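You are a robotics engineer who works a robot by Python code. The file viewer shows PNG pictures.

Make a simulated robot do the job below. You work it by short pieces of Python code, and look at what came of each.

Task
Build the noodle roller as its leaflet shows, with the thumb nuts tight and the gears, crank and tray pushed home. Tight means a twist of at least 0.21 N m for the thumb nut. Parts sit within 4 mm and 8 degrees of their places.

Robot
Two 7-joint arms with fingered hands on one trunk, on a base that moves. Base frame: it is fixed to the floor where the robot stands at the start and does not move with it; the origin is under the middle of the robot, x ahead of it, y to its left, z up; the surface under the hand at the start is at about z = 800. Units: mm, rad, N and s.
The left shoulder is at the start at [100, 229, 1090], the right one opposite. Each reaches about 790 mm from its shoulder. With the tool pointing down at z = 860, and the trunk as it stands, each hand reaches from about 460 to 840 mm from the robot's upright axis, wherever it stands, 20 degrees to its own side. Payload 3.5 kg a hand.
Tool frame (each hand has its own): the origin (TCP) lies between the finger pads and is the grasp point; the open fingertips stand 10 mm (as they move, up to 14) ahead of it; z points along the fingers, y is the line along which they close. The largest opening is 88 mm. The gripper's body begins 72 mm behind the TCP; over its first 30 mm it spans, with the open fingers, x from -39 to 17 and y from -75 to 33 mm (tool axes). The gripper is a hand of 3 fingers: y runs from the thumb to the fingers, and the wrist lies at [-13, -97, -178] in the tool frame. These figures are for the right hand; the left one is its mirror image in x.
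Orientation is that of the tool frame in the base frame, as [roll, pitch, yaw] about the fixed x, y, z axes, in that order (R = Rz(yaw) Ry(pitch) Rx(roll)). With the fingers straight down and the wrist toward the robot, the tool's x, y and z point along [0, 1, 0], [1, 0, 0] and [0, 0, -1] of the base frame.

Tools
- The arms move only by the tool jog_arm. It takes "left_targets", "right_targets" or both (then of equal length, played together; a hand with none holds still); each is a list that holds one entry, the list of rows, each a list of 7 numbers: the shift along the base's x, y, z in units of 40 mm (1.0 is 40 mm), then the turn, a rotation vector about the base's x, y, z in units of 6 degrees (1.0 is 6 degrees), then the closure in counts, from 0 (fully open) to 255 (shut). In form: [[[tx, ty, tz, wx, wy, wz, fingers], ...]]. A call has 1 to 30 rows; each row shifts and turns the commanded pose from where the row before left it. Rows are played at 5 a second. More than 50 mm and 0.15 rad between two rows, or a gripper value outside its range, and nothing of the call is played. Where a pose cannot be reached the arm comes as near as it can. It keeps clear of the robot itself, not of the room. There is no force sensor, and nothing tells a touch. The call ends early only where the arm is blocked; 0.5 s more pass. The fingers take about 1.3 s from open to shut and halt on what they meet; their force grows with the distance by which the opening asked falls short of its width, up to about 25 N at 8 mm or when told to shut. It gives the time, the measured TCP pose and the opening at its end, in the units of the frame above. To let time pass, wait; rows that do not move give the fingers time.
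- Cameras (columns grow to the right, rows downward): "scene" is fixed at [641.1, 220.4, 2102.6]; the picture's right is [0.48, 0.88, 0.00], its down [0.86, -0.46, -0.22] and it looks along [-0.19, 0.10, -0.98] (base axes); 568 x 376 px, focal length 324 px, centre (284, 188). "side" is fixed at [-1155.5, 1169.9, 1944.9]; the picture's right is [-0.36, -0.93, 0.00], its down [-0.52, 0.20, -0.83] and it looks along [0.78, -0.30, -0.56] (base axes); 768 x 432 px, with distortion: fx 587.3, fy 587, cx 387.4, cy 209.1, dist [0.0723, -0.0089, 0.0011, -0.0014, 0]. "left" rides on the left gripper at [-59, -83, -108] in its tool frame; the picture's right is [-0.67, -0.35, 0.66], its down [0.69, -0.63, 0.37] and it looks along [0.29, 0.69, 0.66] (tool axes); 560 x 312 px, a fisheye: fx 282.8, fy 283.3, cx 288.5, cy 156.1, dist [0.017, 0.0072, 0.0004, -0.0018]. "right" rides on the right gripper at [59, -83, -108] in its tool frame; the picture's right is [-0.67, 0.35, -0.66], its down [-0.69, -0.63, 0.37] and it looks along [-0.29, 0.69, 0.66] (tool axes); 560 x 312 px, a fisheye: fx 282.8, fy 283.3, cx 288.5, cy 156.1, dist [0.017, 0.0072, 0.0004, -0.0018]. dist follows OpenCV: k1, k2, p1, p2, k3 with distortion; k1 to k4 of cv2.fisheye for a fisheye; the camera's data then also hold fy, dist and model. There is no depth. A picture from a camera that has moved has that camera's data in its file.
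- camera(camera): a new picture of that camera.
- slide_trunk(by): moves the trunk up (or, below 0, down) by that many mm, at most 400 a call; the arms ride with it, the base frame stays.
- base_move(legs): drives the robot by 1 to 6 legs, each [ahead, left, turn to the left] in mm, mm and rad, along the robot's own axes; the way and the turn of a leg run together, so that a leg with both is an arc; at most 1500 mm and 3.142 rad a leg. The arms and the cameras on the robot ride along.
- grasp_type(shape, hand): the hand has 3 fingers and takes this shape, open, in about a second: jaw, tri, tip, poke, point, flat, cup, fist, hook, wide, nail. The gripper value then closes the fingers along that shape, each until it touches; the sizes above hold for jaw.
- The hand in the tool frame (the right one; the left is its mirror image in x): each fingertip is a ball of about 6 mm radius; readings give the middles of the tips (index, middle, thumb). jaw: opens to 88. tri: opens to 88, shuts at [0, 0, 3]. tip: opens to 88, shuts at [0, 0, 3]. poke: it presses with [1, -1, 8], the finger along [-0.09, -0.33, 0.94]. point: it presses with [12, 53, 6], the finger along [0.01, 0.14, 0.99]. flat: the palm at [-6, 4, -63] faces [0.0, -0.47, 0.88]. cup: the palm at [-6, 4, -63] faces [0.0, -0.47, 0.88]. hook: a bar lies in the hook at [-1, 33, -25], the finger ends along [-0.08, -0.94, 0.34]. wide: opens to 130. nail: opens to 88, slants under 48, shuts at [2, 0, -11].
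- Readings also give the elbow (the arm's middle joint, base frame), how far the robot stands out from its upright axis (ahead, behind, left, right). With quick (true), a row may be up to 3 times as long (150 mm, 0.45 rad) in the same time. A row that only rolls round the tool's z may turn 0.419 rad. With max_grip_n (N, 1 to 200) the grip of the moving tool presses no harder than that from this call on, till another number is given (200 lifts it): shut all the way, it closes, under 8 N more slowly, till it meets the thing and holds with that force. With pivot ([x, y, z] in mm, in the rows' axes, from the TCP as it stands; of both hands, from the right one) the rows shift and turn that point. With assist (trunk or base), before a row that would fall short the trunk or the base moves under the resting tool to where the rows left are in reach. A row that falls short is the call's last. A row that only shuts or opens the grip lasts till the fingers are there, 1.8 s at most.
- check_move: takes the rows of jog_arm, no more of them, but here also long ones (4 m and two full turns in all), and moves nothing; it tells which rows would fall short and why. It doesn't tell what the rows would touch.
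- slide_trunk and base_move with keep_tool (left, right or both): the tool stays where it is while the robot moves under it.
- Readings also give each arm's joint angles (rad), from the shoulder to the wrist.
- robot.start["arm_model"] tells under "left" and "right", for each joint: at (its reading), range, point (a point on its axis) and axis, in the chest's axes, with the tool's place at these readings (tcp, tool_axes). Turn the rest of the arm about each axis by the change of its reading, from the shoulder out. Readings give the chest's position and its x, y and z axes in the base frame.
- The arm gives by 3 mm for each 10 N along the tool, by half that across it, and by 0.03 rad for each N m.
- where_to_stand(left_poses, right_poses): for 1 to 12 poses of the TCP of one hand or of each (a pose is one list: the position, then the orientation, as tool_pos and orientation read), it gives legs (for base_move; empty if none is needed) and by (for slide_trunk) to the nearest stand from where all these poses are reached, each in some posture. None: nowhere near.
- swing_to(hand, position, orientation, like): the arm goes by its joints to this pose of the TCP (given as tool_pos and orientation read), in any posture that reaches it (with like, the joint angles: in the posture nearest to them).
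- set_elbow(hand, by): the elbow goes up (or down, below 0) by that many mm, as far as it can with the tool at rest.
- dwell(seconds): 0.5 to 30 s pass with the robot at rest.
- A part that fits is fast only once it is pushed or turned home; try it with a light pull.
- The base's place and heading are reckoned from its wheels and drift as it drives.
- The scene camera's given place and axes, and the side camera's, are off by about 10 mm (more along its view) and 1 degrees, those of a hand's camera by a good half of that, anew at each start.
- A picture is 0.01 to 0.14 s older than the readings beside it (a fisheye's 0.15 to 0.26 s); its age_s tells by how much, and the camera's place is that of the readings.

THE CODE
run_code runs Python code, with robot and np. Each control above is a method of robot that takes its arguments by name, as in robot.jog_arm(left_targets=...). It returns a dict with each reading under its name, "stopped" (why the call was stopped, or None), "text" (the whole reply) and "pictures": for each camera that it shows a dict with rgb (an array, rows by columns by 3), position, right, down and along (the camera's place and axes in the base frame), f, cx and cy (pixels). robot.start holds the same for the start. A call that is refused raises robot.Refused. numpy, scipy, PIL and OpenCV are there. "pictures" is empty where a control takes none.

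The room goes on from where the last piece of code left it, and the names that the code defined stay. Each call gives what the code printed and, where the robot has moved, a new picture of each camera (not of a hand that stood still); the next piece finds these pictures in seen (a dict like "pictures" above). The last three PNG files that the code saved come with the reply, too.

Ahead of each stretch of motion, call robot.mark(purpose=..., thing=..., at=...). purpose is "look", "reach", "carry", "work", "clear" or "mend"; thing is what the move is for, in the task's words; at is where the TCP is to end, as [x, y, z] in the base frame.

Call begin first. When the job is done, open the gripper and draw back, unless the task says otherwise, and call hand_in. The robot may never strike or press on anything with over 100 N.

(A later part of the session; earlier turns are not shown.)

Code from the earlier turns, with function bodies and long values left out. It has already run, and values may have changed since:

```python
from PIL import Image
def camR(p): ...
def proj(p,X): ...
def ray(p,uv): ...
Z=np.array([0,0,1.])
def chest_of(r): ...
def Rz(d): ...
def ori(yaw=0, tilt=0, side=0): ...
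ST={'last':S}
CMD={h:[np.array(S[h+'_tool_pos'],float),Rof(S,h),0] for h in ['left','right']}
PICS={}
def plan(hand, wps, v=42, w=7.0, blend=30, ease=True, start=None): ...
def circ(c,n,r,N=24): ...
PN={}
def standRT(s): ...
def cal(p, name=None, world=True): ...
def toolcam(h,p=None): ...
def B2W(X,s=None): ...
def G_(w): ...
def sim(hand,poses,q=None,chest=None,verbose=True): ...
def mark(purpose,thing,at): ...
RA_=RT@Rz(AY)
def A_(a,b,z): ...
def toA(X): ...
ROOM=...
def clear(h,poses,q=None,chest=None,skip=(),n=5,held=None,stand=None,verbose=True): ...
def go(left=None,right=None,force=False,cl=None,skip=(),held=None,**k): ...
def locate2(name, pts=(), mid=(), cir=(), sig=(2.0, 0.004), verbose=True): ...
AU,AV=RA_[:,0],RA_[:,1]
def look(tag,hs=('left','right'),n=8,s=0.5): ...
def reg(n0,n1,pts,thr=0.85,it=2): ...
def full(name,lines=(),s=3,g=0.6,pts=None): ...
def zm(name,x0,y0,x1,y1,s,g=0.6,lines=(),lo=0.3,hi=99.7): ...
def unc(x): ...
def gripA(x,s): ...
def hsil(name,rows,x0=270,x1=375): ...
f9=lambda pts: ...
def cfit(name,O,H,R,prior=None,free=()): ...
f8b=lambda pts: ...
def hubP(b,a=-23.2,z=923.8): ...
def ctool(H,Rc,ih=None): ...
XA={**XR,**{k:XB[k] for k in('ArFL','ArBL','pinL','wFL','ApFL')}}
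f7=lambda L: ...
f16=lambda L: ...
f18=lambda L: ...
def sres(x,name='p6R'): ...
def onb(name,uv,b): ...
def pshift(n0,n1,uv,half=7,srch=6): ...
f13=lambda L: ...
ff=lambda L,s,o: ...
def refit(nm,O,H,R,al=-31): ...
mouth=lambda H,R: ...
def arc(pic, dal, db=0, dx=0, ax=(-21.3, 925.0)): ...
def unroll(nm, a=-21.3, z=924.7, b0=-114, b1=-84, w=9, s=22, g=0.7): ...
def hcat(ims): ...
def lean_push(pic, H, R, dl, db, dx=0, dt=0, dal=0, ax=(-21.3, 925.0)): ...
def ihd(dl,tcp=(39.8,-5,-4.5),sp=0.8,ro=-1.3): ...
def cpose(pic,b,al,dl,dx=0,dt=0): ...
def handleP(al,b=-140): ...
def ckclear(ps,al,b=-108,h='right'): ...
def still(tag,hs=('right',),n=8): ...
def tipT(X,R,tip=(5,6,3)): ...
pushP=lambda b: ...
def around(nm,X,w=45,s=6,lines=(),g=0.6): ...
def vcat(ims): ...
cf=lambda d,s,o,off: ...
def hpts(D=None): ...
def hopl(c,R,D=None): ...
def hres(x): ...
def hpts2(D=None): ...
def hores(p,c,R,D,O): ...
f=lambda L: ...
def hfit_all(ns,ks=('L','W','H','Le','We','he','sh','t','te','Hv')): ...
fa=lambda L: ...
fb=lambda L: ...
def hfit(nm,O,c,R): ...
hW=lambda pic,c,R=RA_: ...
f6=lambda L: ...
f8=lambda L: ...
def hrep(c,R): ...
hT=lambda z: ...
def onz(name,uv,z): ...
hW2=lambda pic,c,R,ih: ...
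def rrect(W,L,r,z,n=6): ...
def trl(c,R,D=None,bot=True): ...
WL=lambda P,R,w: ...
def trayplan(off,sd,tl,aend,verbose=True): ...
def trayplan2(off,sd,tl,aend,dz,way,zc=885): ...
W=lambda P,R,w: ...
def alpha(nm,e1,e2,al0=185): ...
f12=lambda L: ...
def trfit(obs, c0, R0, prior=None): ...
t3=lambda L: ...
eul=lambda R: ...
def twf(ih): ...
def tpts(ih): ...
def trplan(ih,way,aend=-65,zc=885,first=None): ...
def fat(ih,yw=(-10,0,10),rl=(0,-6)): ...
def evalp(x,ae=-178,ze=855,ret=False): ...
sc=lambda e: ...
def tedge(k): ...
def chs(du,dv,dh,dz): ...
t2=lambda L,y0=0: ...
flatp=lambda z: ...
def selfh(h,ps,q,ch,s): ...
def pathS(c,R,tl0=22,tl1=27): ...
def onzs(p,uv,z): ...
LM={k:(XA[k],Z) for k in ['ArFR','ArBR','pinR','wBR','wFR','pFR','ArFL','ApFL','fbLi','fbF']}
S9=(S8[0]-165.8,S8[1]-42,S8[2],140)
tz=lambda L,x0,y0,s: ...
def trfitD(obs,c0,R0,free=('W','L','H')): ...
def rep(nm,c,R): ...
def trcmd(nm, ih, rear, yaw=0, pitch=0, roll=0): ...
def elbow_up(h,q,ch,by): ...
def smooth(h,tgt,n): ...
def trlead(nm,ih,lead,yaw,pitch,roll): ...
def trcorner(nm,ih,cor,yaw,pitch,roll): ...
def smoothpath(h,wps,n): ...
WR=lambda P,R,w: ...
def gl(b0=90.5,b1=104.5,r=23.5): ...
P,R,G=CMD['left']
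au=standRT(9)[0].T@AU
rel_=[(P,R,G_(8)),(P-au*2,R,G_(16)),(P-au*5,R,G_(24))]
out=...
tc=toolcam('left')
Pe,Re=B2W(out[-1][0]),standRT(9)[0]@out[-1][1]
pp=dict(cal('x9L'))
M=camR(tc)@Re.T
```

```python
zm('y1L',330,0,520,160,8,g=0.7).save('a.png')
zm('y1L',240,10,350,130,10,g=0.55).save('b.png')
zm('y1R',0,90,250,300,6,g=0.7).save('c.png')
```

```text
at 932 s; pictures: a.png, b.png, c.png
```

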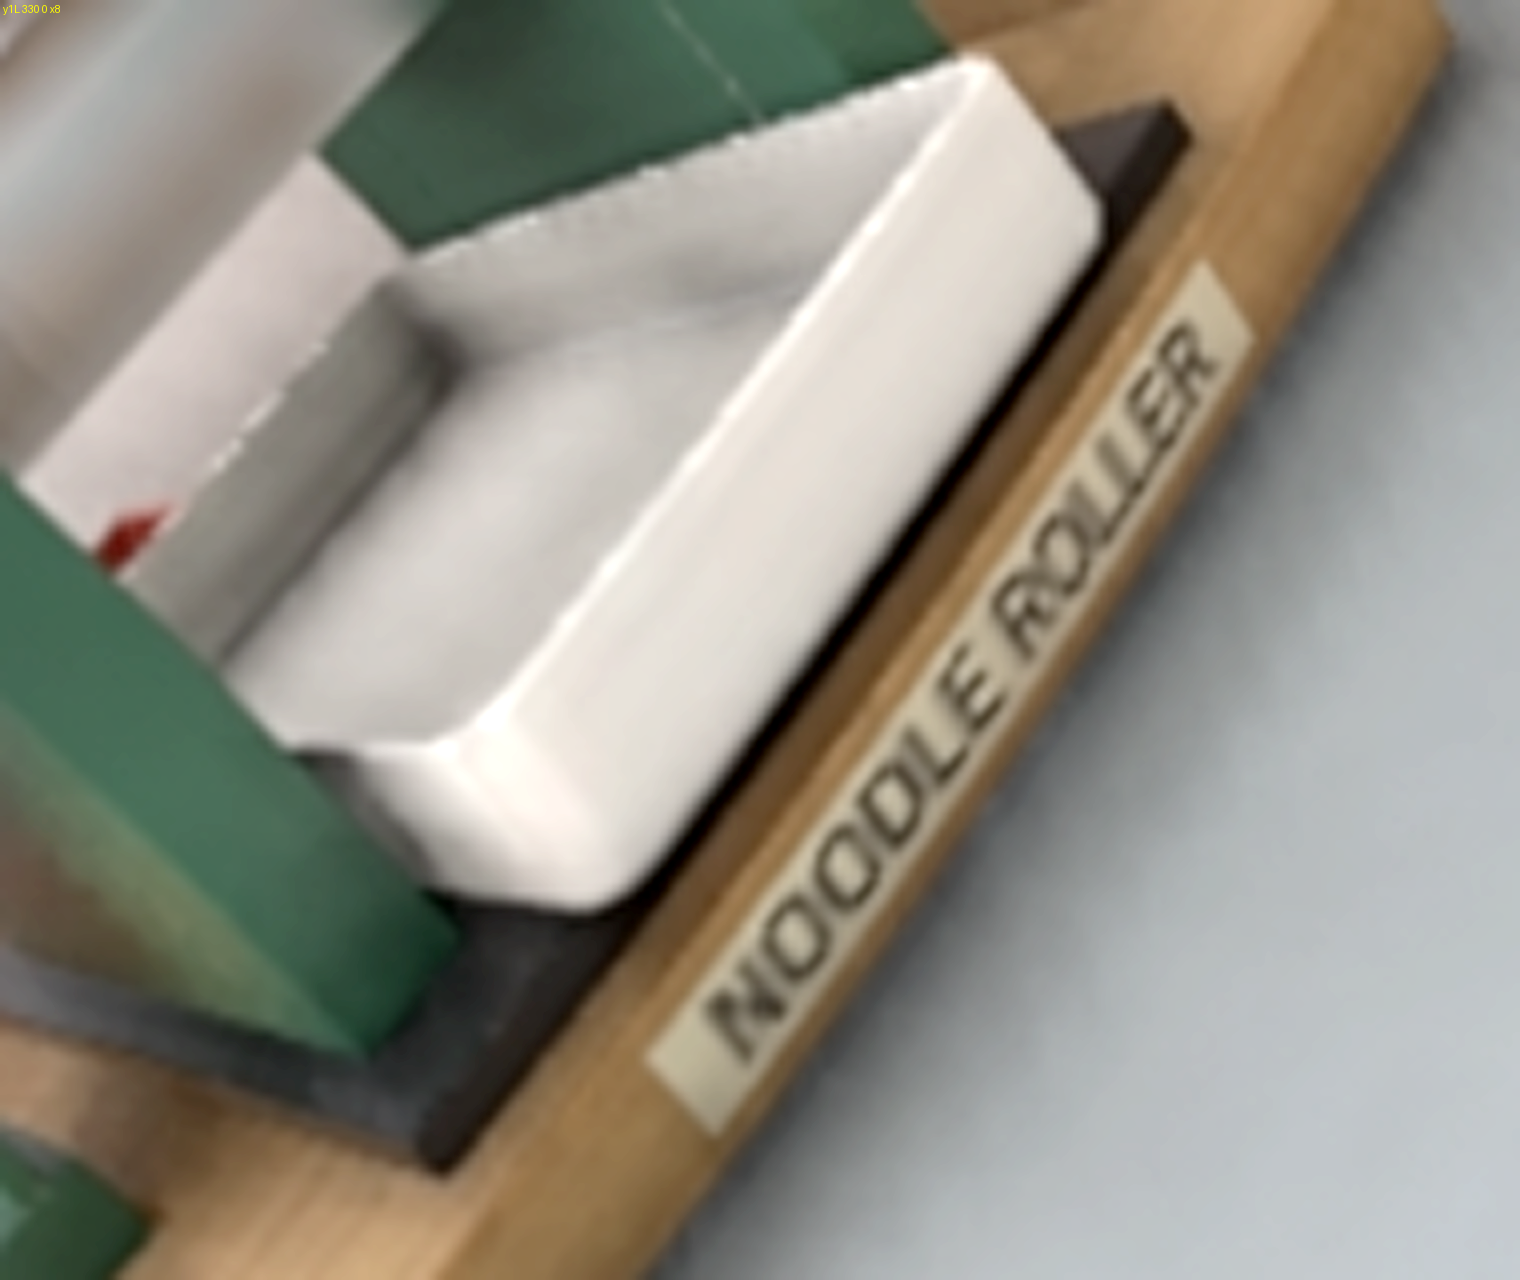

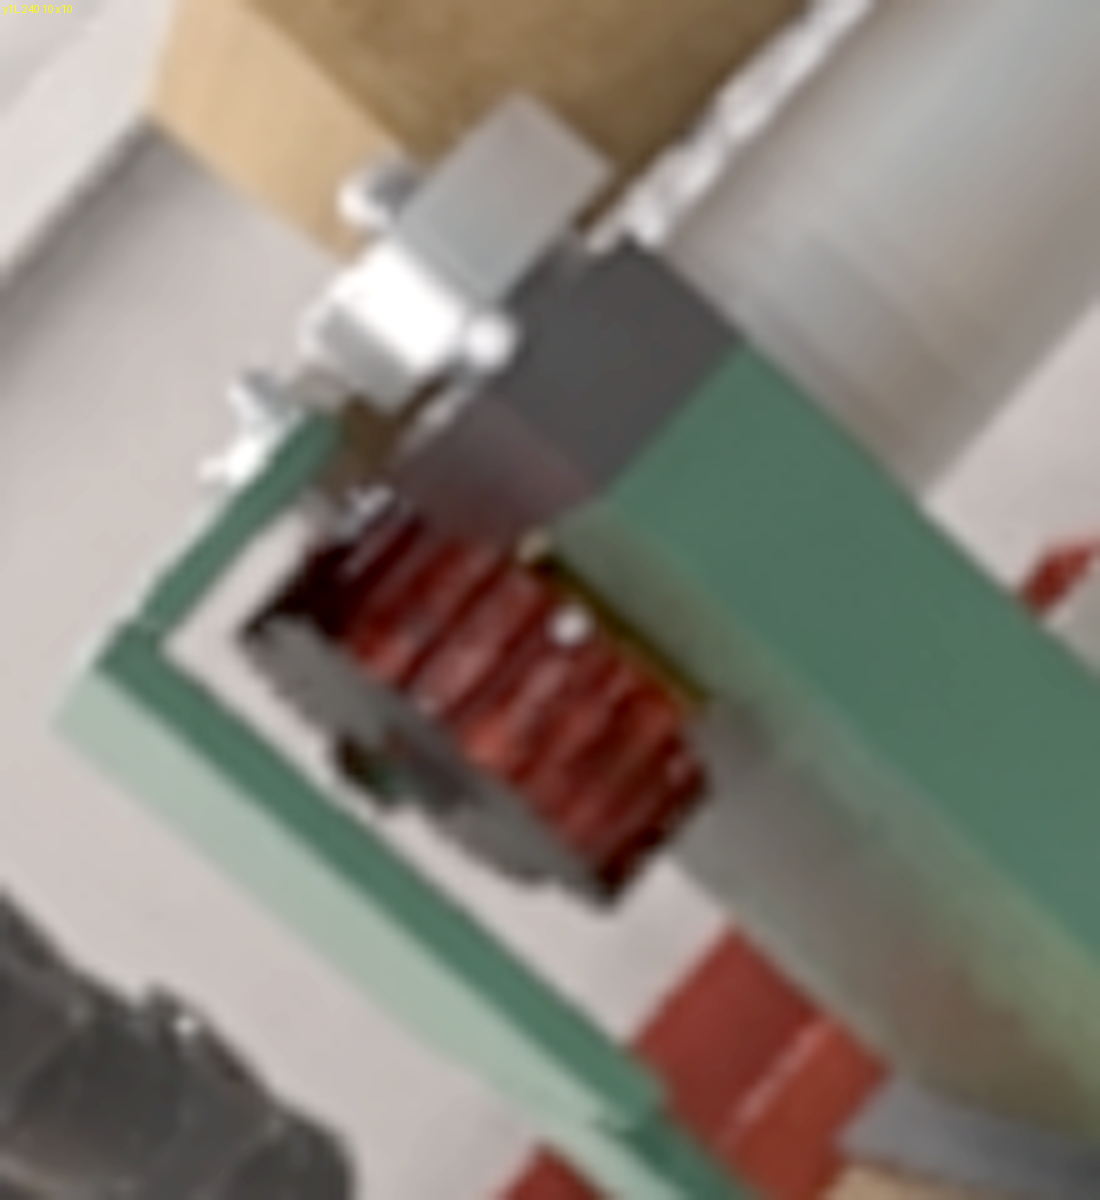

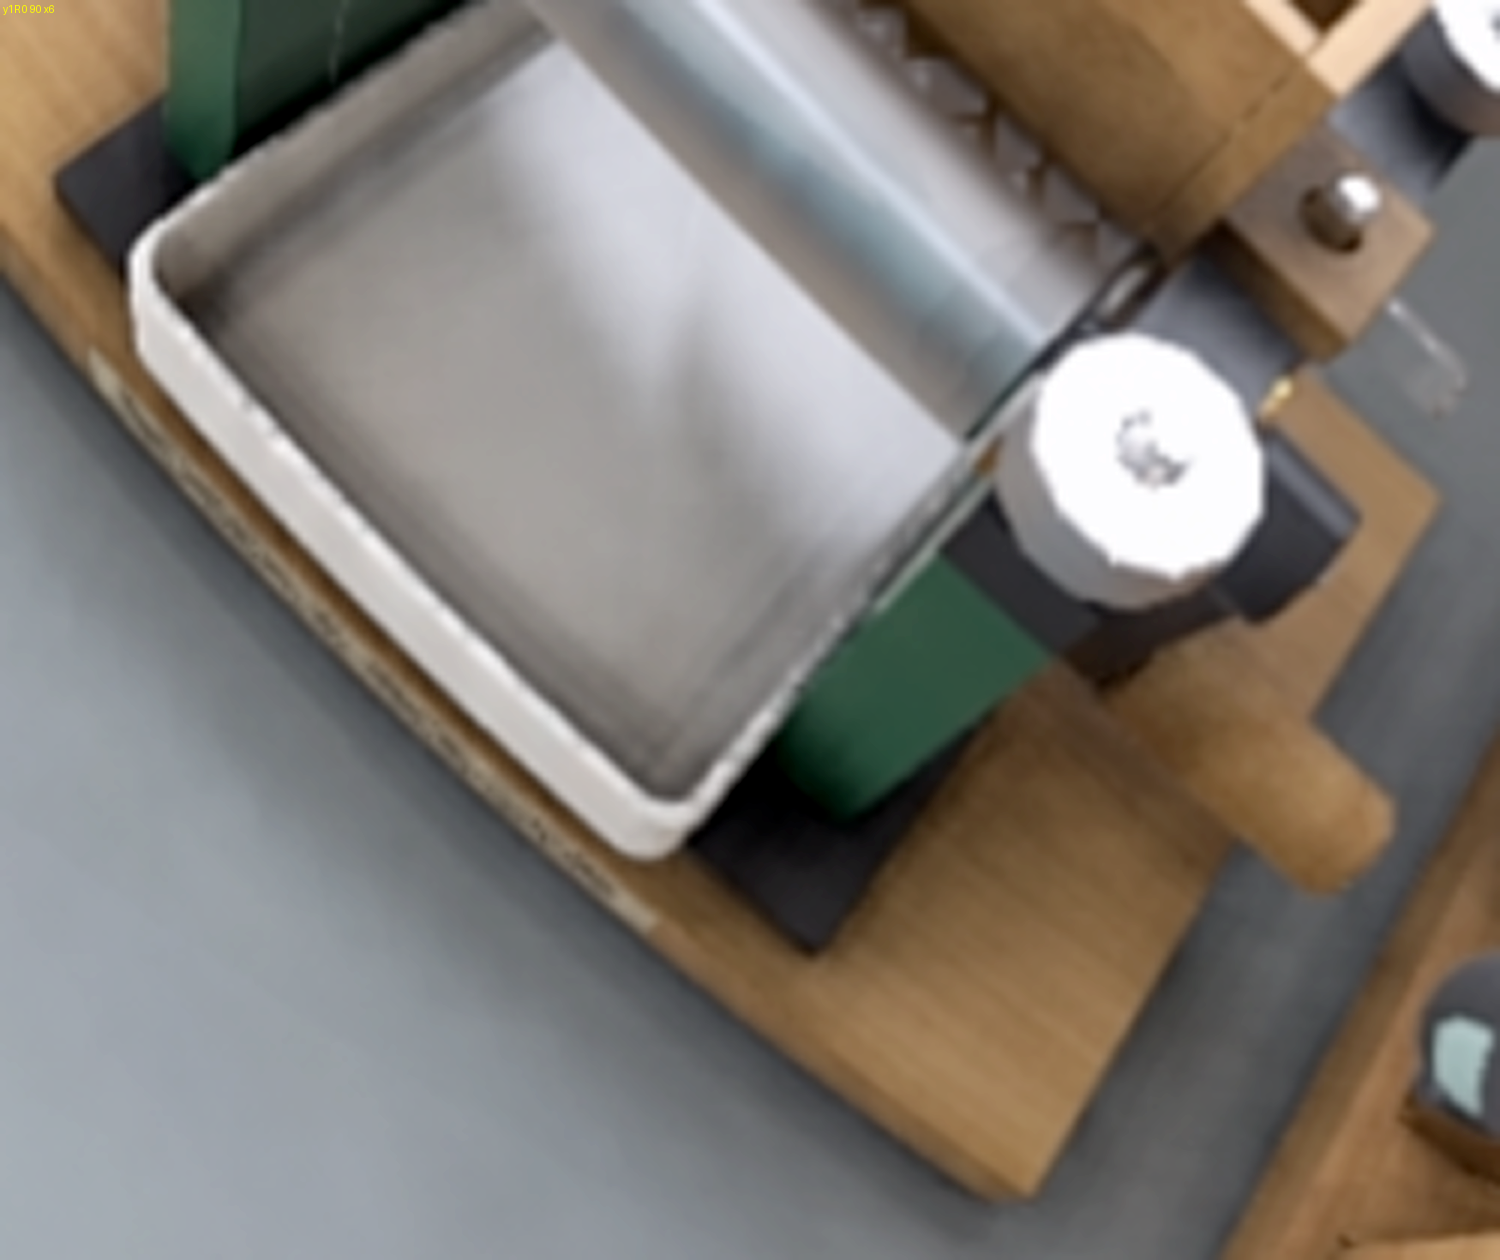

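```python
f8=lambda L:tz(L,330,0,8);f10=lambda L:tz(L,240,10,10)
pts=[(XA['pFR'],f8([(1168,97)])[0],1),(XA['ApFL'],f8([(415,1140)])[0],1),(A_(-65,84.6,832),f8([(365,1058)])[0],1),(A_(-65,64.6,832),f8([(462,940)])[0],0.7),(XA['wFL'],t3([(1061,597)])[0],0.6),(XA['ArFL'],f10([(362,183)])[0],0.6),(A_(-65.3,84.5,932),f10([(603,492)])[0],1),(A_(-65.3,64.5,932),f10([(742,335)])[0],1)]
locate2('y1L',pts=pts,sig=(2.0,0.005))
oby={'y1L':{'rb':f8([(660,868),(800,680),(950,465),(1085,265)]),'rt':f8([(520,708),(700,465),(850,268),(950,120)]),'ft':f8([(440,243),(650,168),(930,64)]),'lt':f8([(370,292),(260,405),(130,565)]),'nb':f8([(450,895),(560,909)]),'nt':f8([(310,750),(410,757)])},
     'y1R':{'rb':tz([(170,398),(380,628),(610,845)],0,90,6),'nt':tz([(175,208),(320,100),(460,10)],0,90,6),'ft':tz([(715,808),(780,727)],0,90,6)}}
cy,Ry_=trfit(oby,A_(-9,0,832),RA_@Rz(-90));rep('y1L',cy,Ry_)
cyb,Ryb,Dy=trfitD(oby,A_(-7,0,831.9),RA_@Rz(-90),free=('W','L','H'));print(toA(cyb).round(1),eul(RA_.T@Ryb@Rz(90)),'rear',toA(cyb)[0]-Dy['L'],'lead',toA(cyb)[0]+Dy['L'])
# gears: the ends of the foremost teeth
for nm,uv in (('front gear inner',(600,645)),('front gear outer',(470,755))):
    d=ray(cal('y1L'),np.array(f10([uv])))[0];p=cal('y1L')['position'];t=(A_(-45,0,0)-p)@AU/(d@AU);print(nm,toA(p+t*d).round(1))
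alpha('y1R',np.array(tz([(1330,742),(1375,778)],0,90,6)),np.array(tz([(1150,745),(1290,875)],0,90,6)))
hcat([zm('y1L',250,45,330,115,11,g=0.55,lines=[circ(A_(a,104.5,924.6),AV,23.5) for a in(-21.6,21.6)]+[circ(A_(-21.6,88.5,924.6),AV,23.5)]),zm('w5L',70,240,140,310,11,g=0.5,lines=[circ(A_(a,104.5,924.6),AV,23.5) for a in(-21.6,21.6)]+[[A_(-65,84.5,850),A_(-65,84.5,932),A_(-65,64.5,932)],[A_(65,84.5,850),A_(65,84.5,932)]])]).save('a.png')
zm('y1L',330,0,520,160,6,g=0.7,lines=trl(cy,Ry_)).save('b.png')
```

```text
locate y1L [ 0.3 -0.  -2.8] [-0.15 -0.1  -0.12] [-0.8 -0.1 -1.3  0.8  1.  -0.2  0.7 -0.7 -1.1  0.5 -0.2 -0.1  0.2  0.2  0.7 -0.3]
rms 0.67
tray [ -9.1  -2.  833.9] ypr [ 0.  -0.5  0.2] corners z [np.float64(833.3), np.float64(833.0), np.float64(834.9), np.float64(834.5)] lead [ 75.9  -2.  834.7] rear [-94.1  -2.1 833.2]
 tcp in tray [-169.1 -156.8   70.2] tool z in tray [ 0.11   0.434 -0.894] tool y in tray [0.229 0.865 0.447]
rms 0.76 {'W': np.float64(63.1), 'L': np.float64(85.9), 'H': np.float64(27.3), 't': 3.0, 'r': 7.0}
[ -7.7  -2.4 831.9] [-0.1  0.   0. ] rear -93.51036163353841 lead 78.20710452279856
front gear inner [-45.   90.6 921.2]
front gear outer [-45.  106.8 923.8]
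y1R alpha 187.9 r 11.5 [-0.1  0.1 -1.1  1.1]
at 932 s; pictures: a.png, b.png
```

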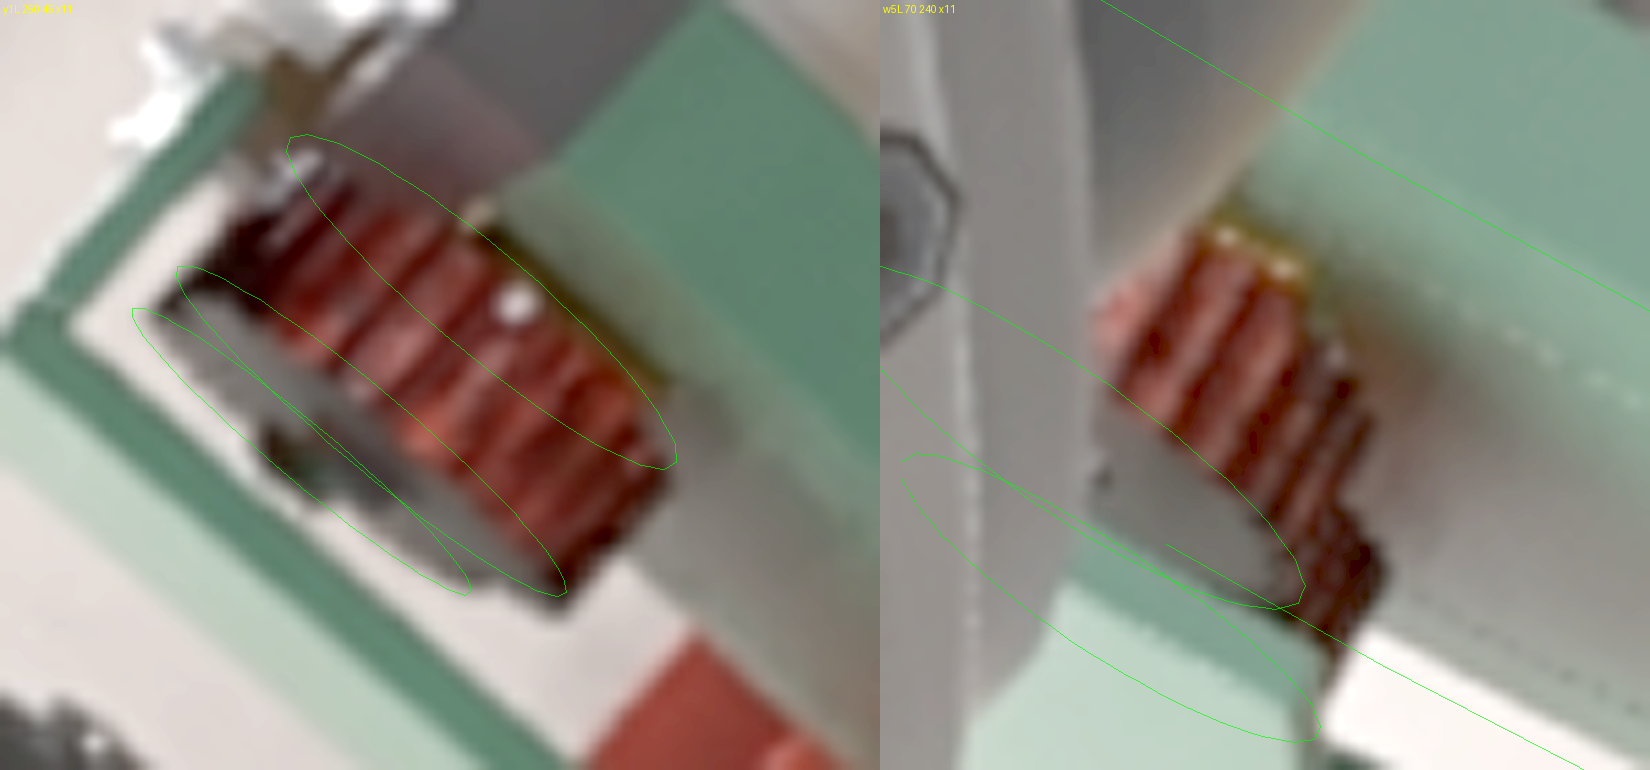

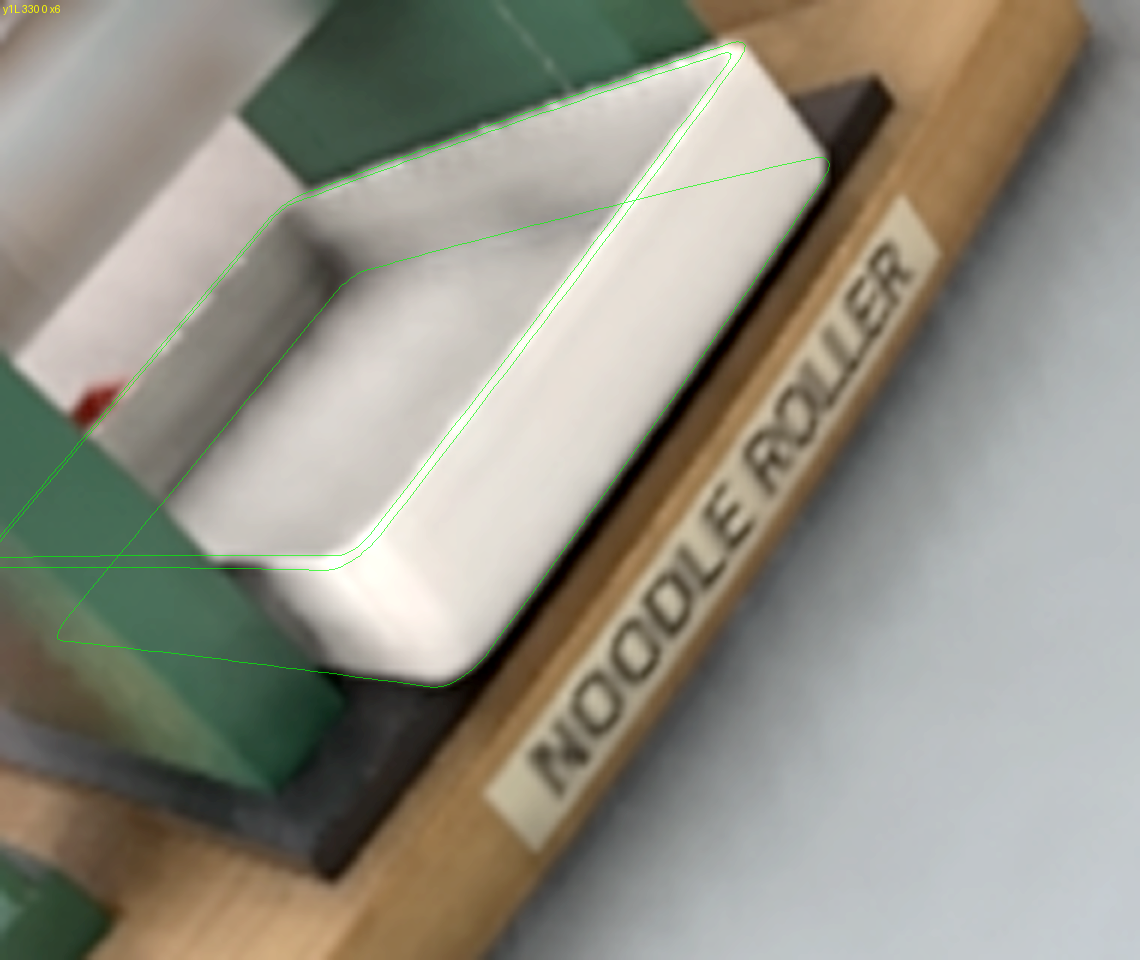

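```python
def hl(al,r=11.5):
    return [circ(handleP(al,b),AV,r) for b in (-115,-160)]
ims=[]
for nm in ('v1R','x2R','y1R'):
    uv=proj(cal(nm),handleP(186,-135))[0];x0,y0=int(uv[0])-35,int(uv[1])-35
    ims.append(zm(nm,x0,y0,x0+70,y0+70,8,g=0.8,lines=hl(186.6)))
    print(nm,x0,y0)
hcat(ims).save('a.png')
zm('x8L',330,0,460,70,10,g=0.7,lines=hl(186.6)).save('b.png')
```

```text
v1R 171 185
x2R 171 184
y1R 172 182
at 932 s; pictures: a.png, b.png
```

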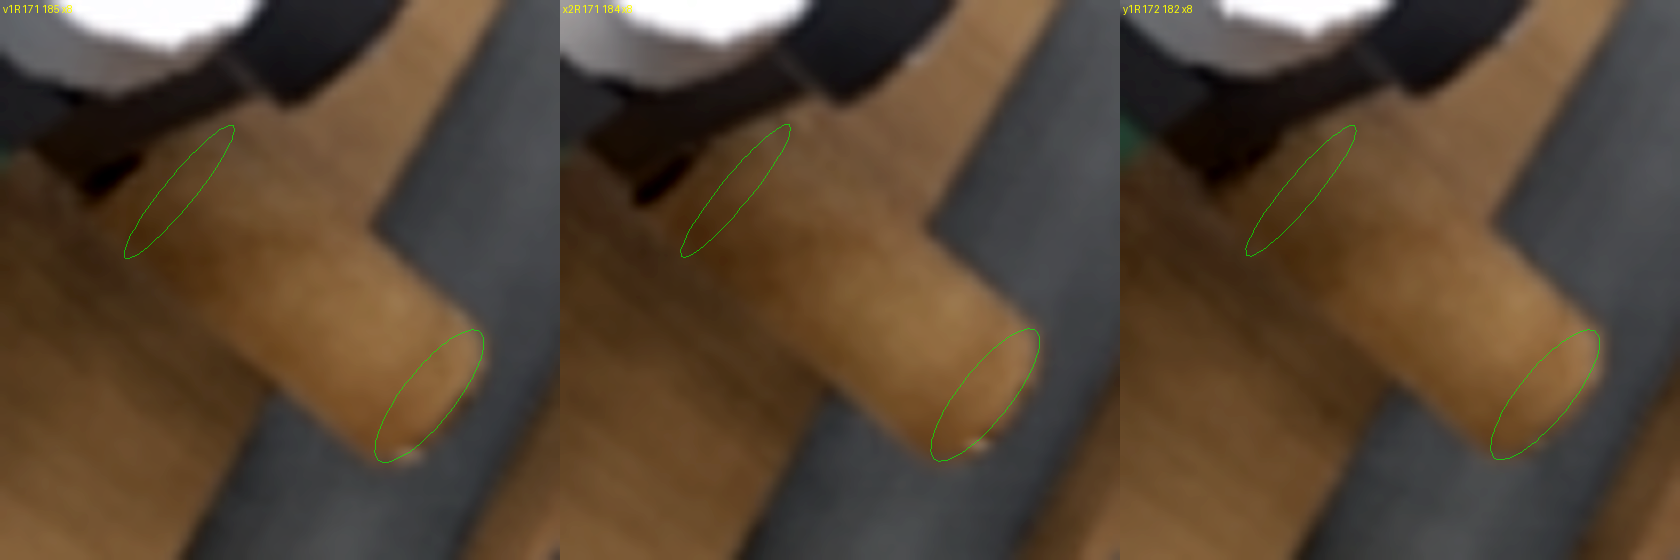

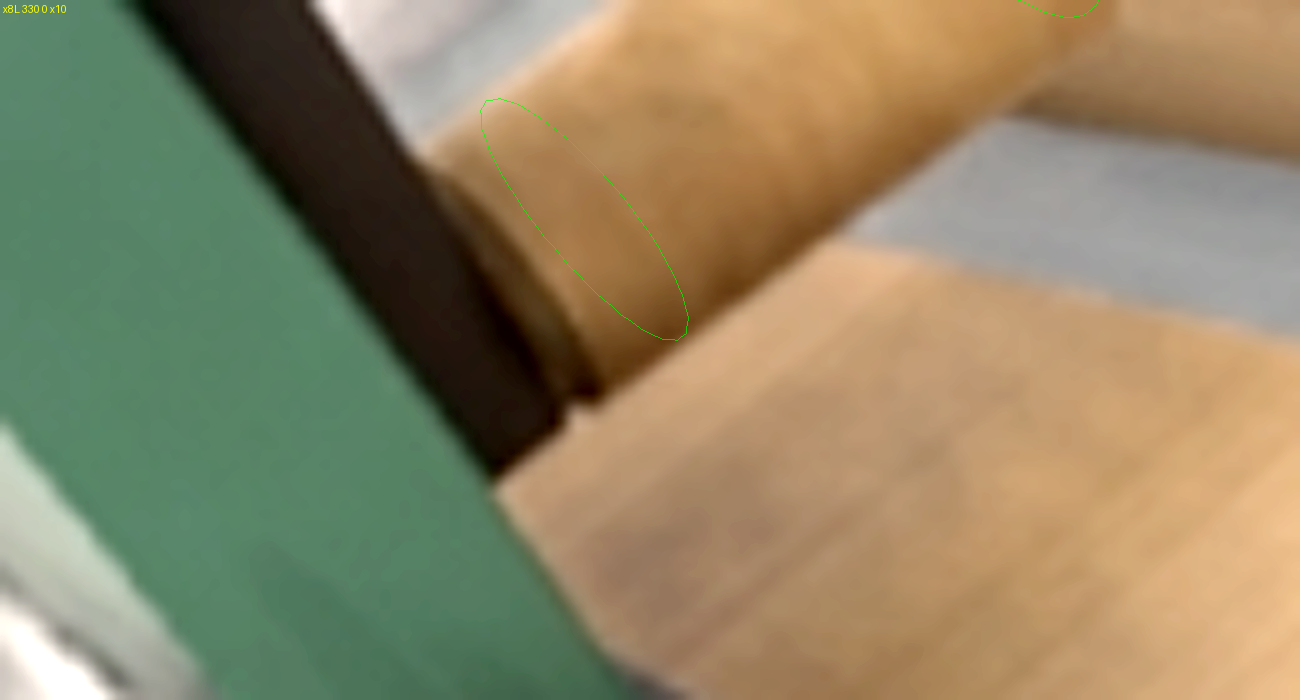

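```python
pr=plan('right',[WR(A_(-165,-135,1045),ori(0,10,0),88)],v=25)
mark('clear','noodle roller',pr[-1][0])
go(right=pr,cl=20,max_grip_n=200)
look('y2',('right','left'),s=1.0)
a=robot.start['pictures']['scene']['rgb'];b=robot.camera(camera='scene')['pictures']['scene']['rgb']
vcat([Image.fromarray(x[10:376,20:480]).resize((1380,1098),Image.BICUBIC) for x in (a,b)]).save('a.png')
full('y2R').save('b.png')
print(ST['last']['left_width'],ST['last']['right_width'])
```

```text
right ok rows 5 min margin 0.54 j4 row 4 err 0.1 camgap 100 max dq 0.13 elbow zmin 1205 end elb [  40. -259. 1218.] q [ 1.3   1.15 -1.16  1.97  1.18 -1.39  1.64]
  clear: [('hopper', (65, 'fing', 0)), ('rod-54-74', (66, 'fing', 0)), ('nutFR', (67, 'fing', 0)), ('capR', (82, 'fing', 0))]
t 933.8 stopped None base [-286.2, 107.1, 0.27] chest [-294.1, 106.0, 1209.2]
right T [ 296.2  -30.5 1045.4] err [-2.2  0.8  0.4] rot err [-0.12 -0.06 -0.09] w 81.3 elb [   4. -271. 1219.] q [ 1.29  1.15 -1.15  1.99  1.18 -1.41  1.66]
right settled [ 329.1   -7.7 1045.2] err [-0.8  2.8  0.2] [-0.15  0.09  0.04]
84.0 81.3
at 935 s; pictures: scene, right, side, b.png
```

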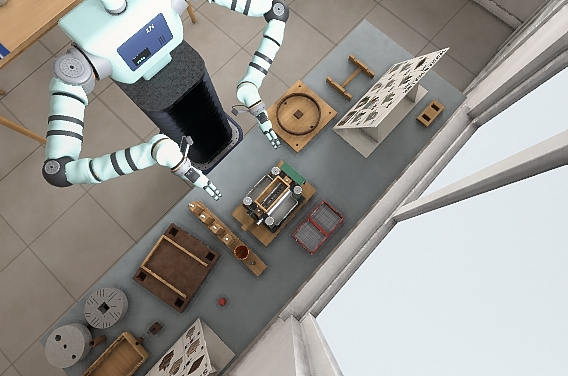

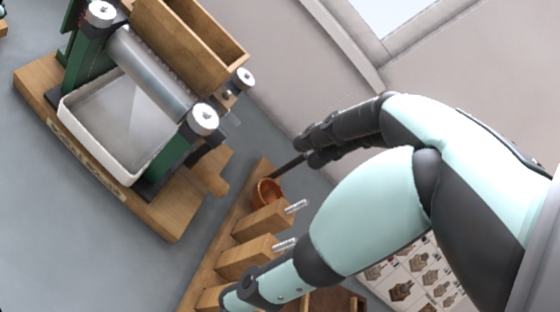

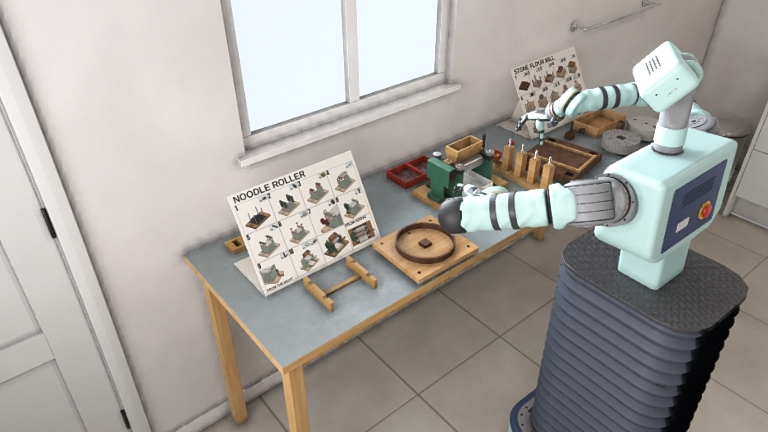

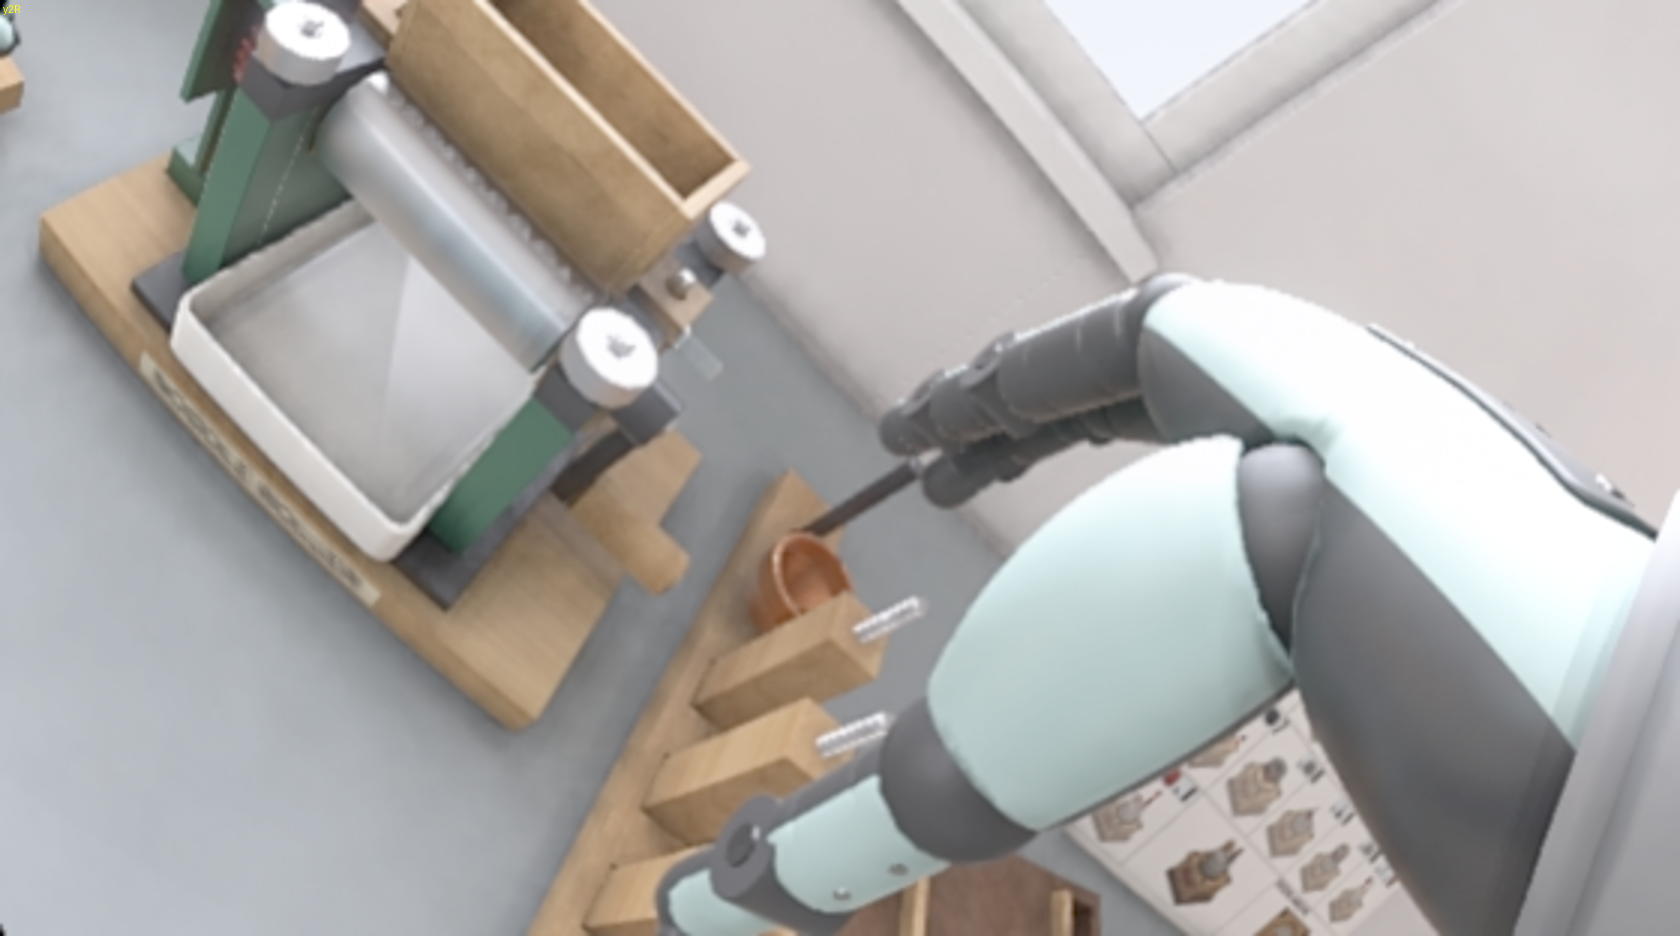

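```python
Image.fromarray(a[30:376,30:470]).resize((1320,1038),Image.BICUBIC).save('s0.png')
Image.fromarray(b[30:376,30:470]).resize((1320,1038),Image.BICUBIC).save('s1.png')
```

```text
at 935 s; pictures: s0.png, s1.png
```

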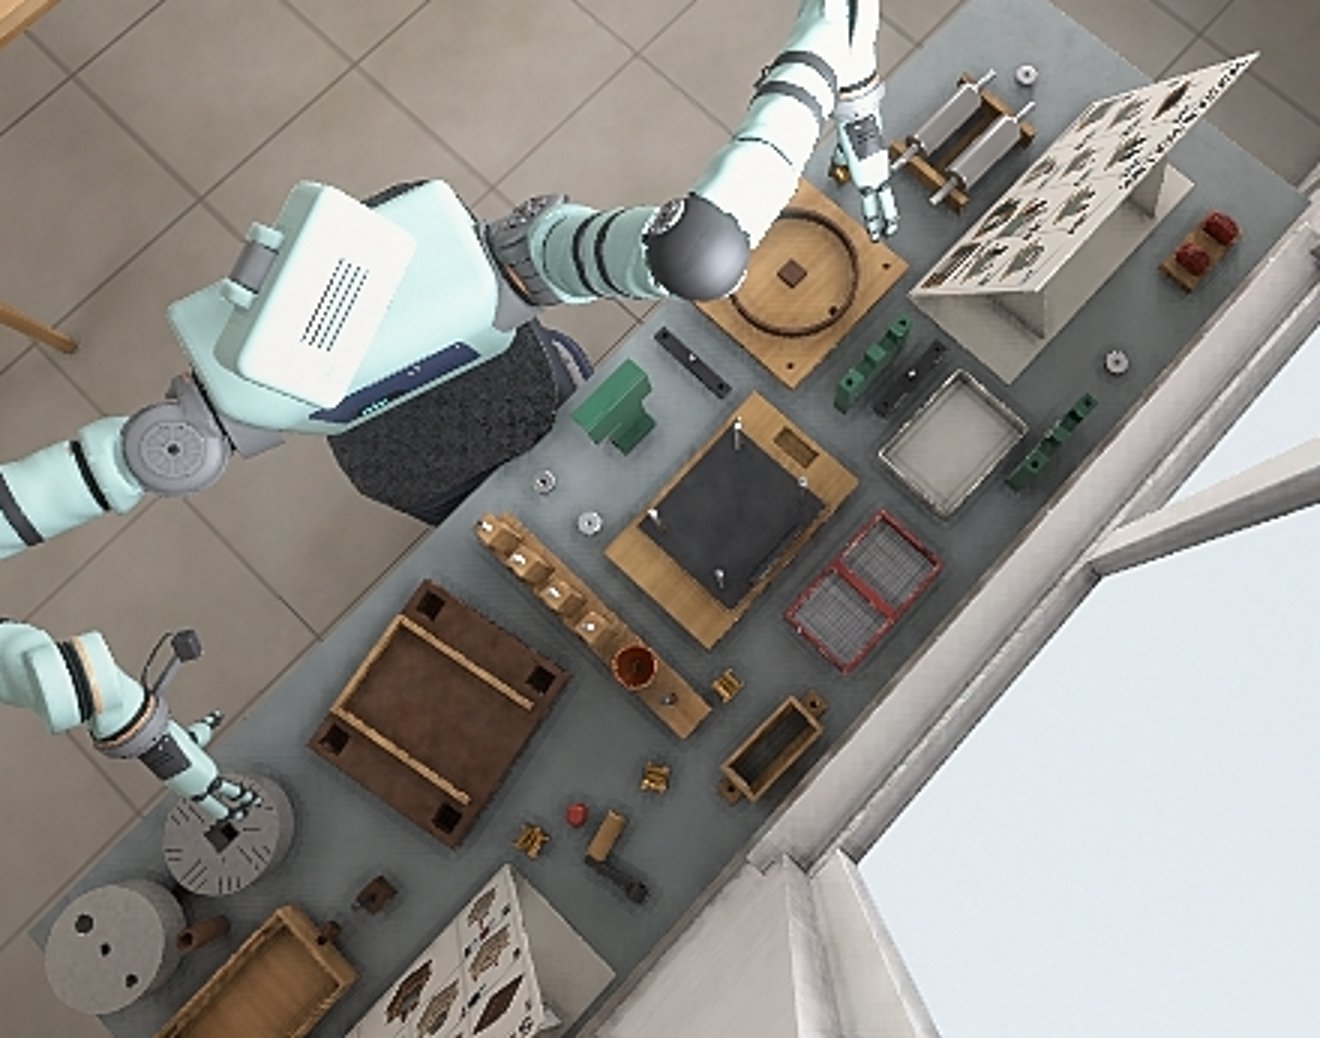

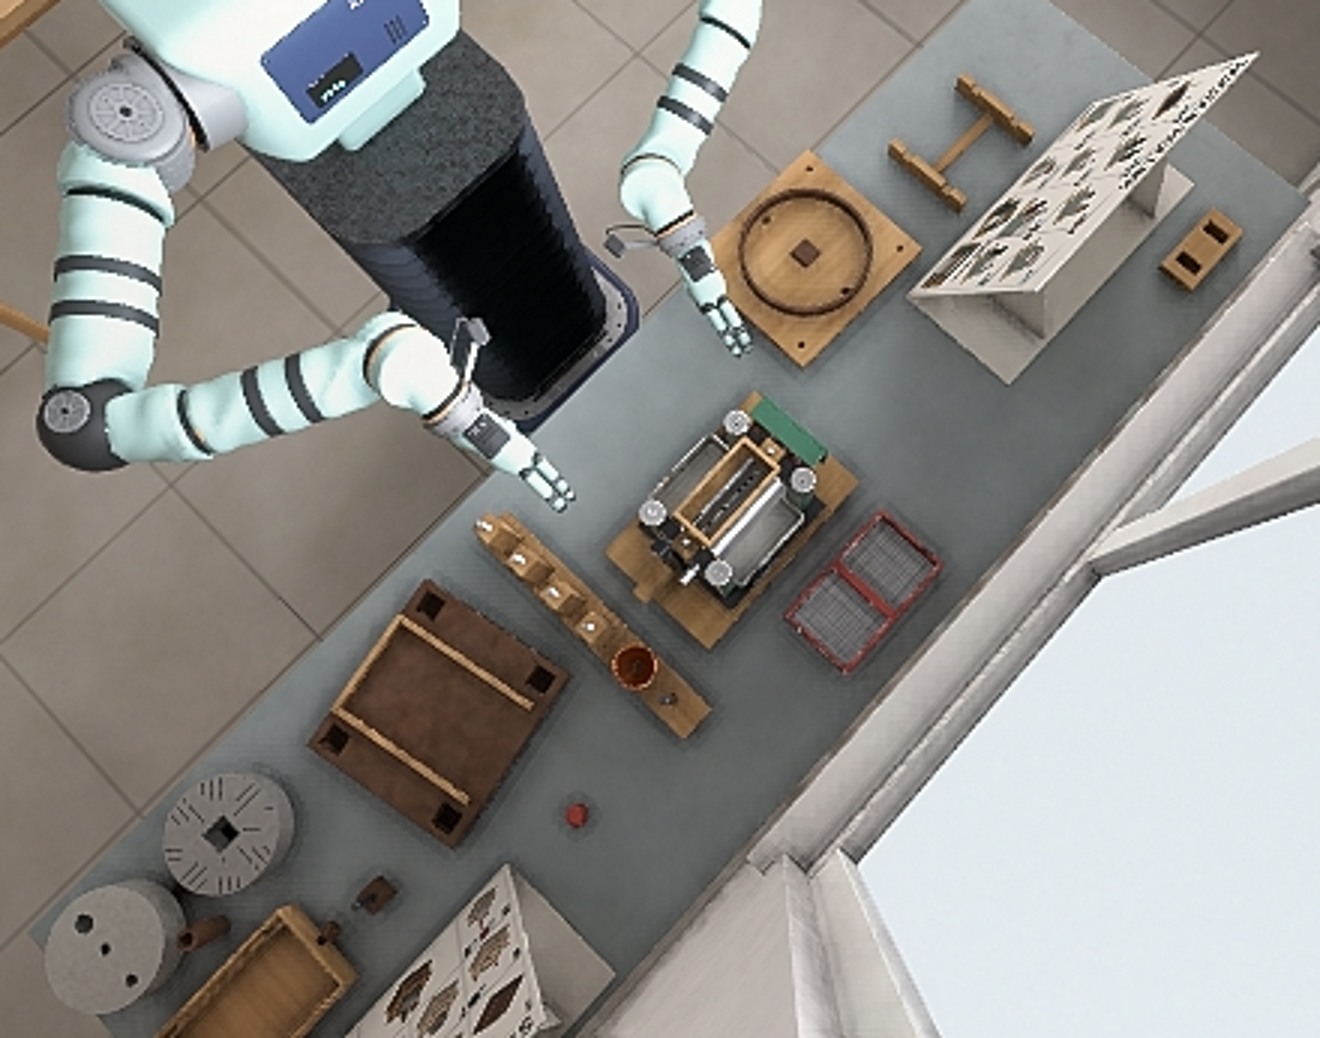

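Request:
hand_in()

```text
Handed in.
```

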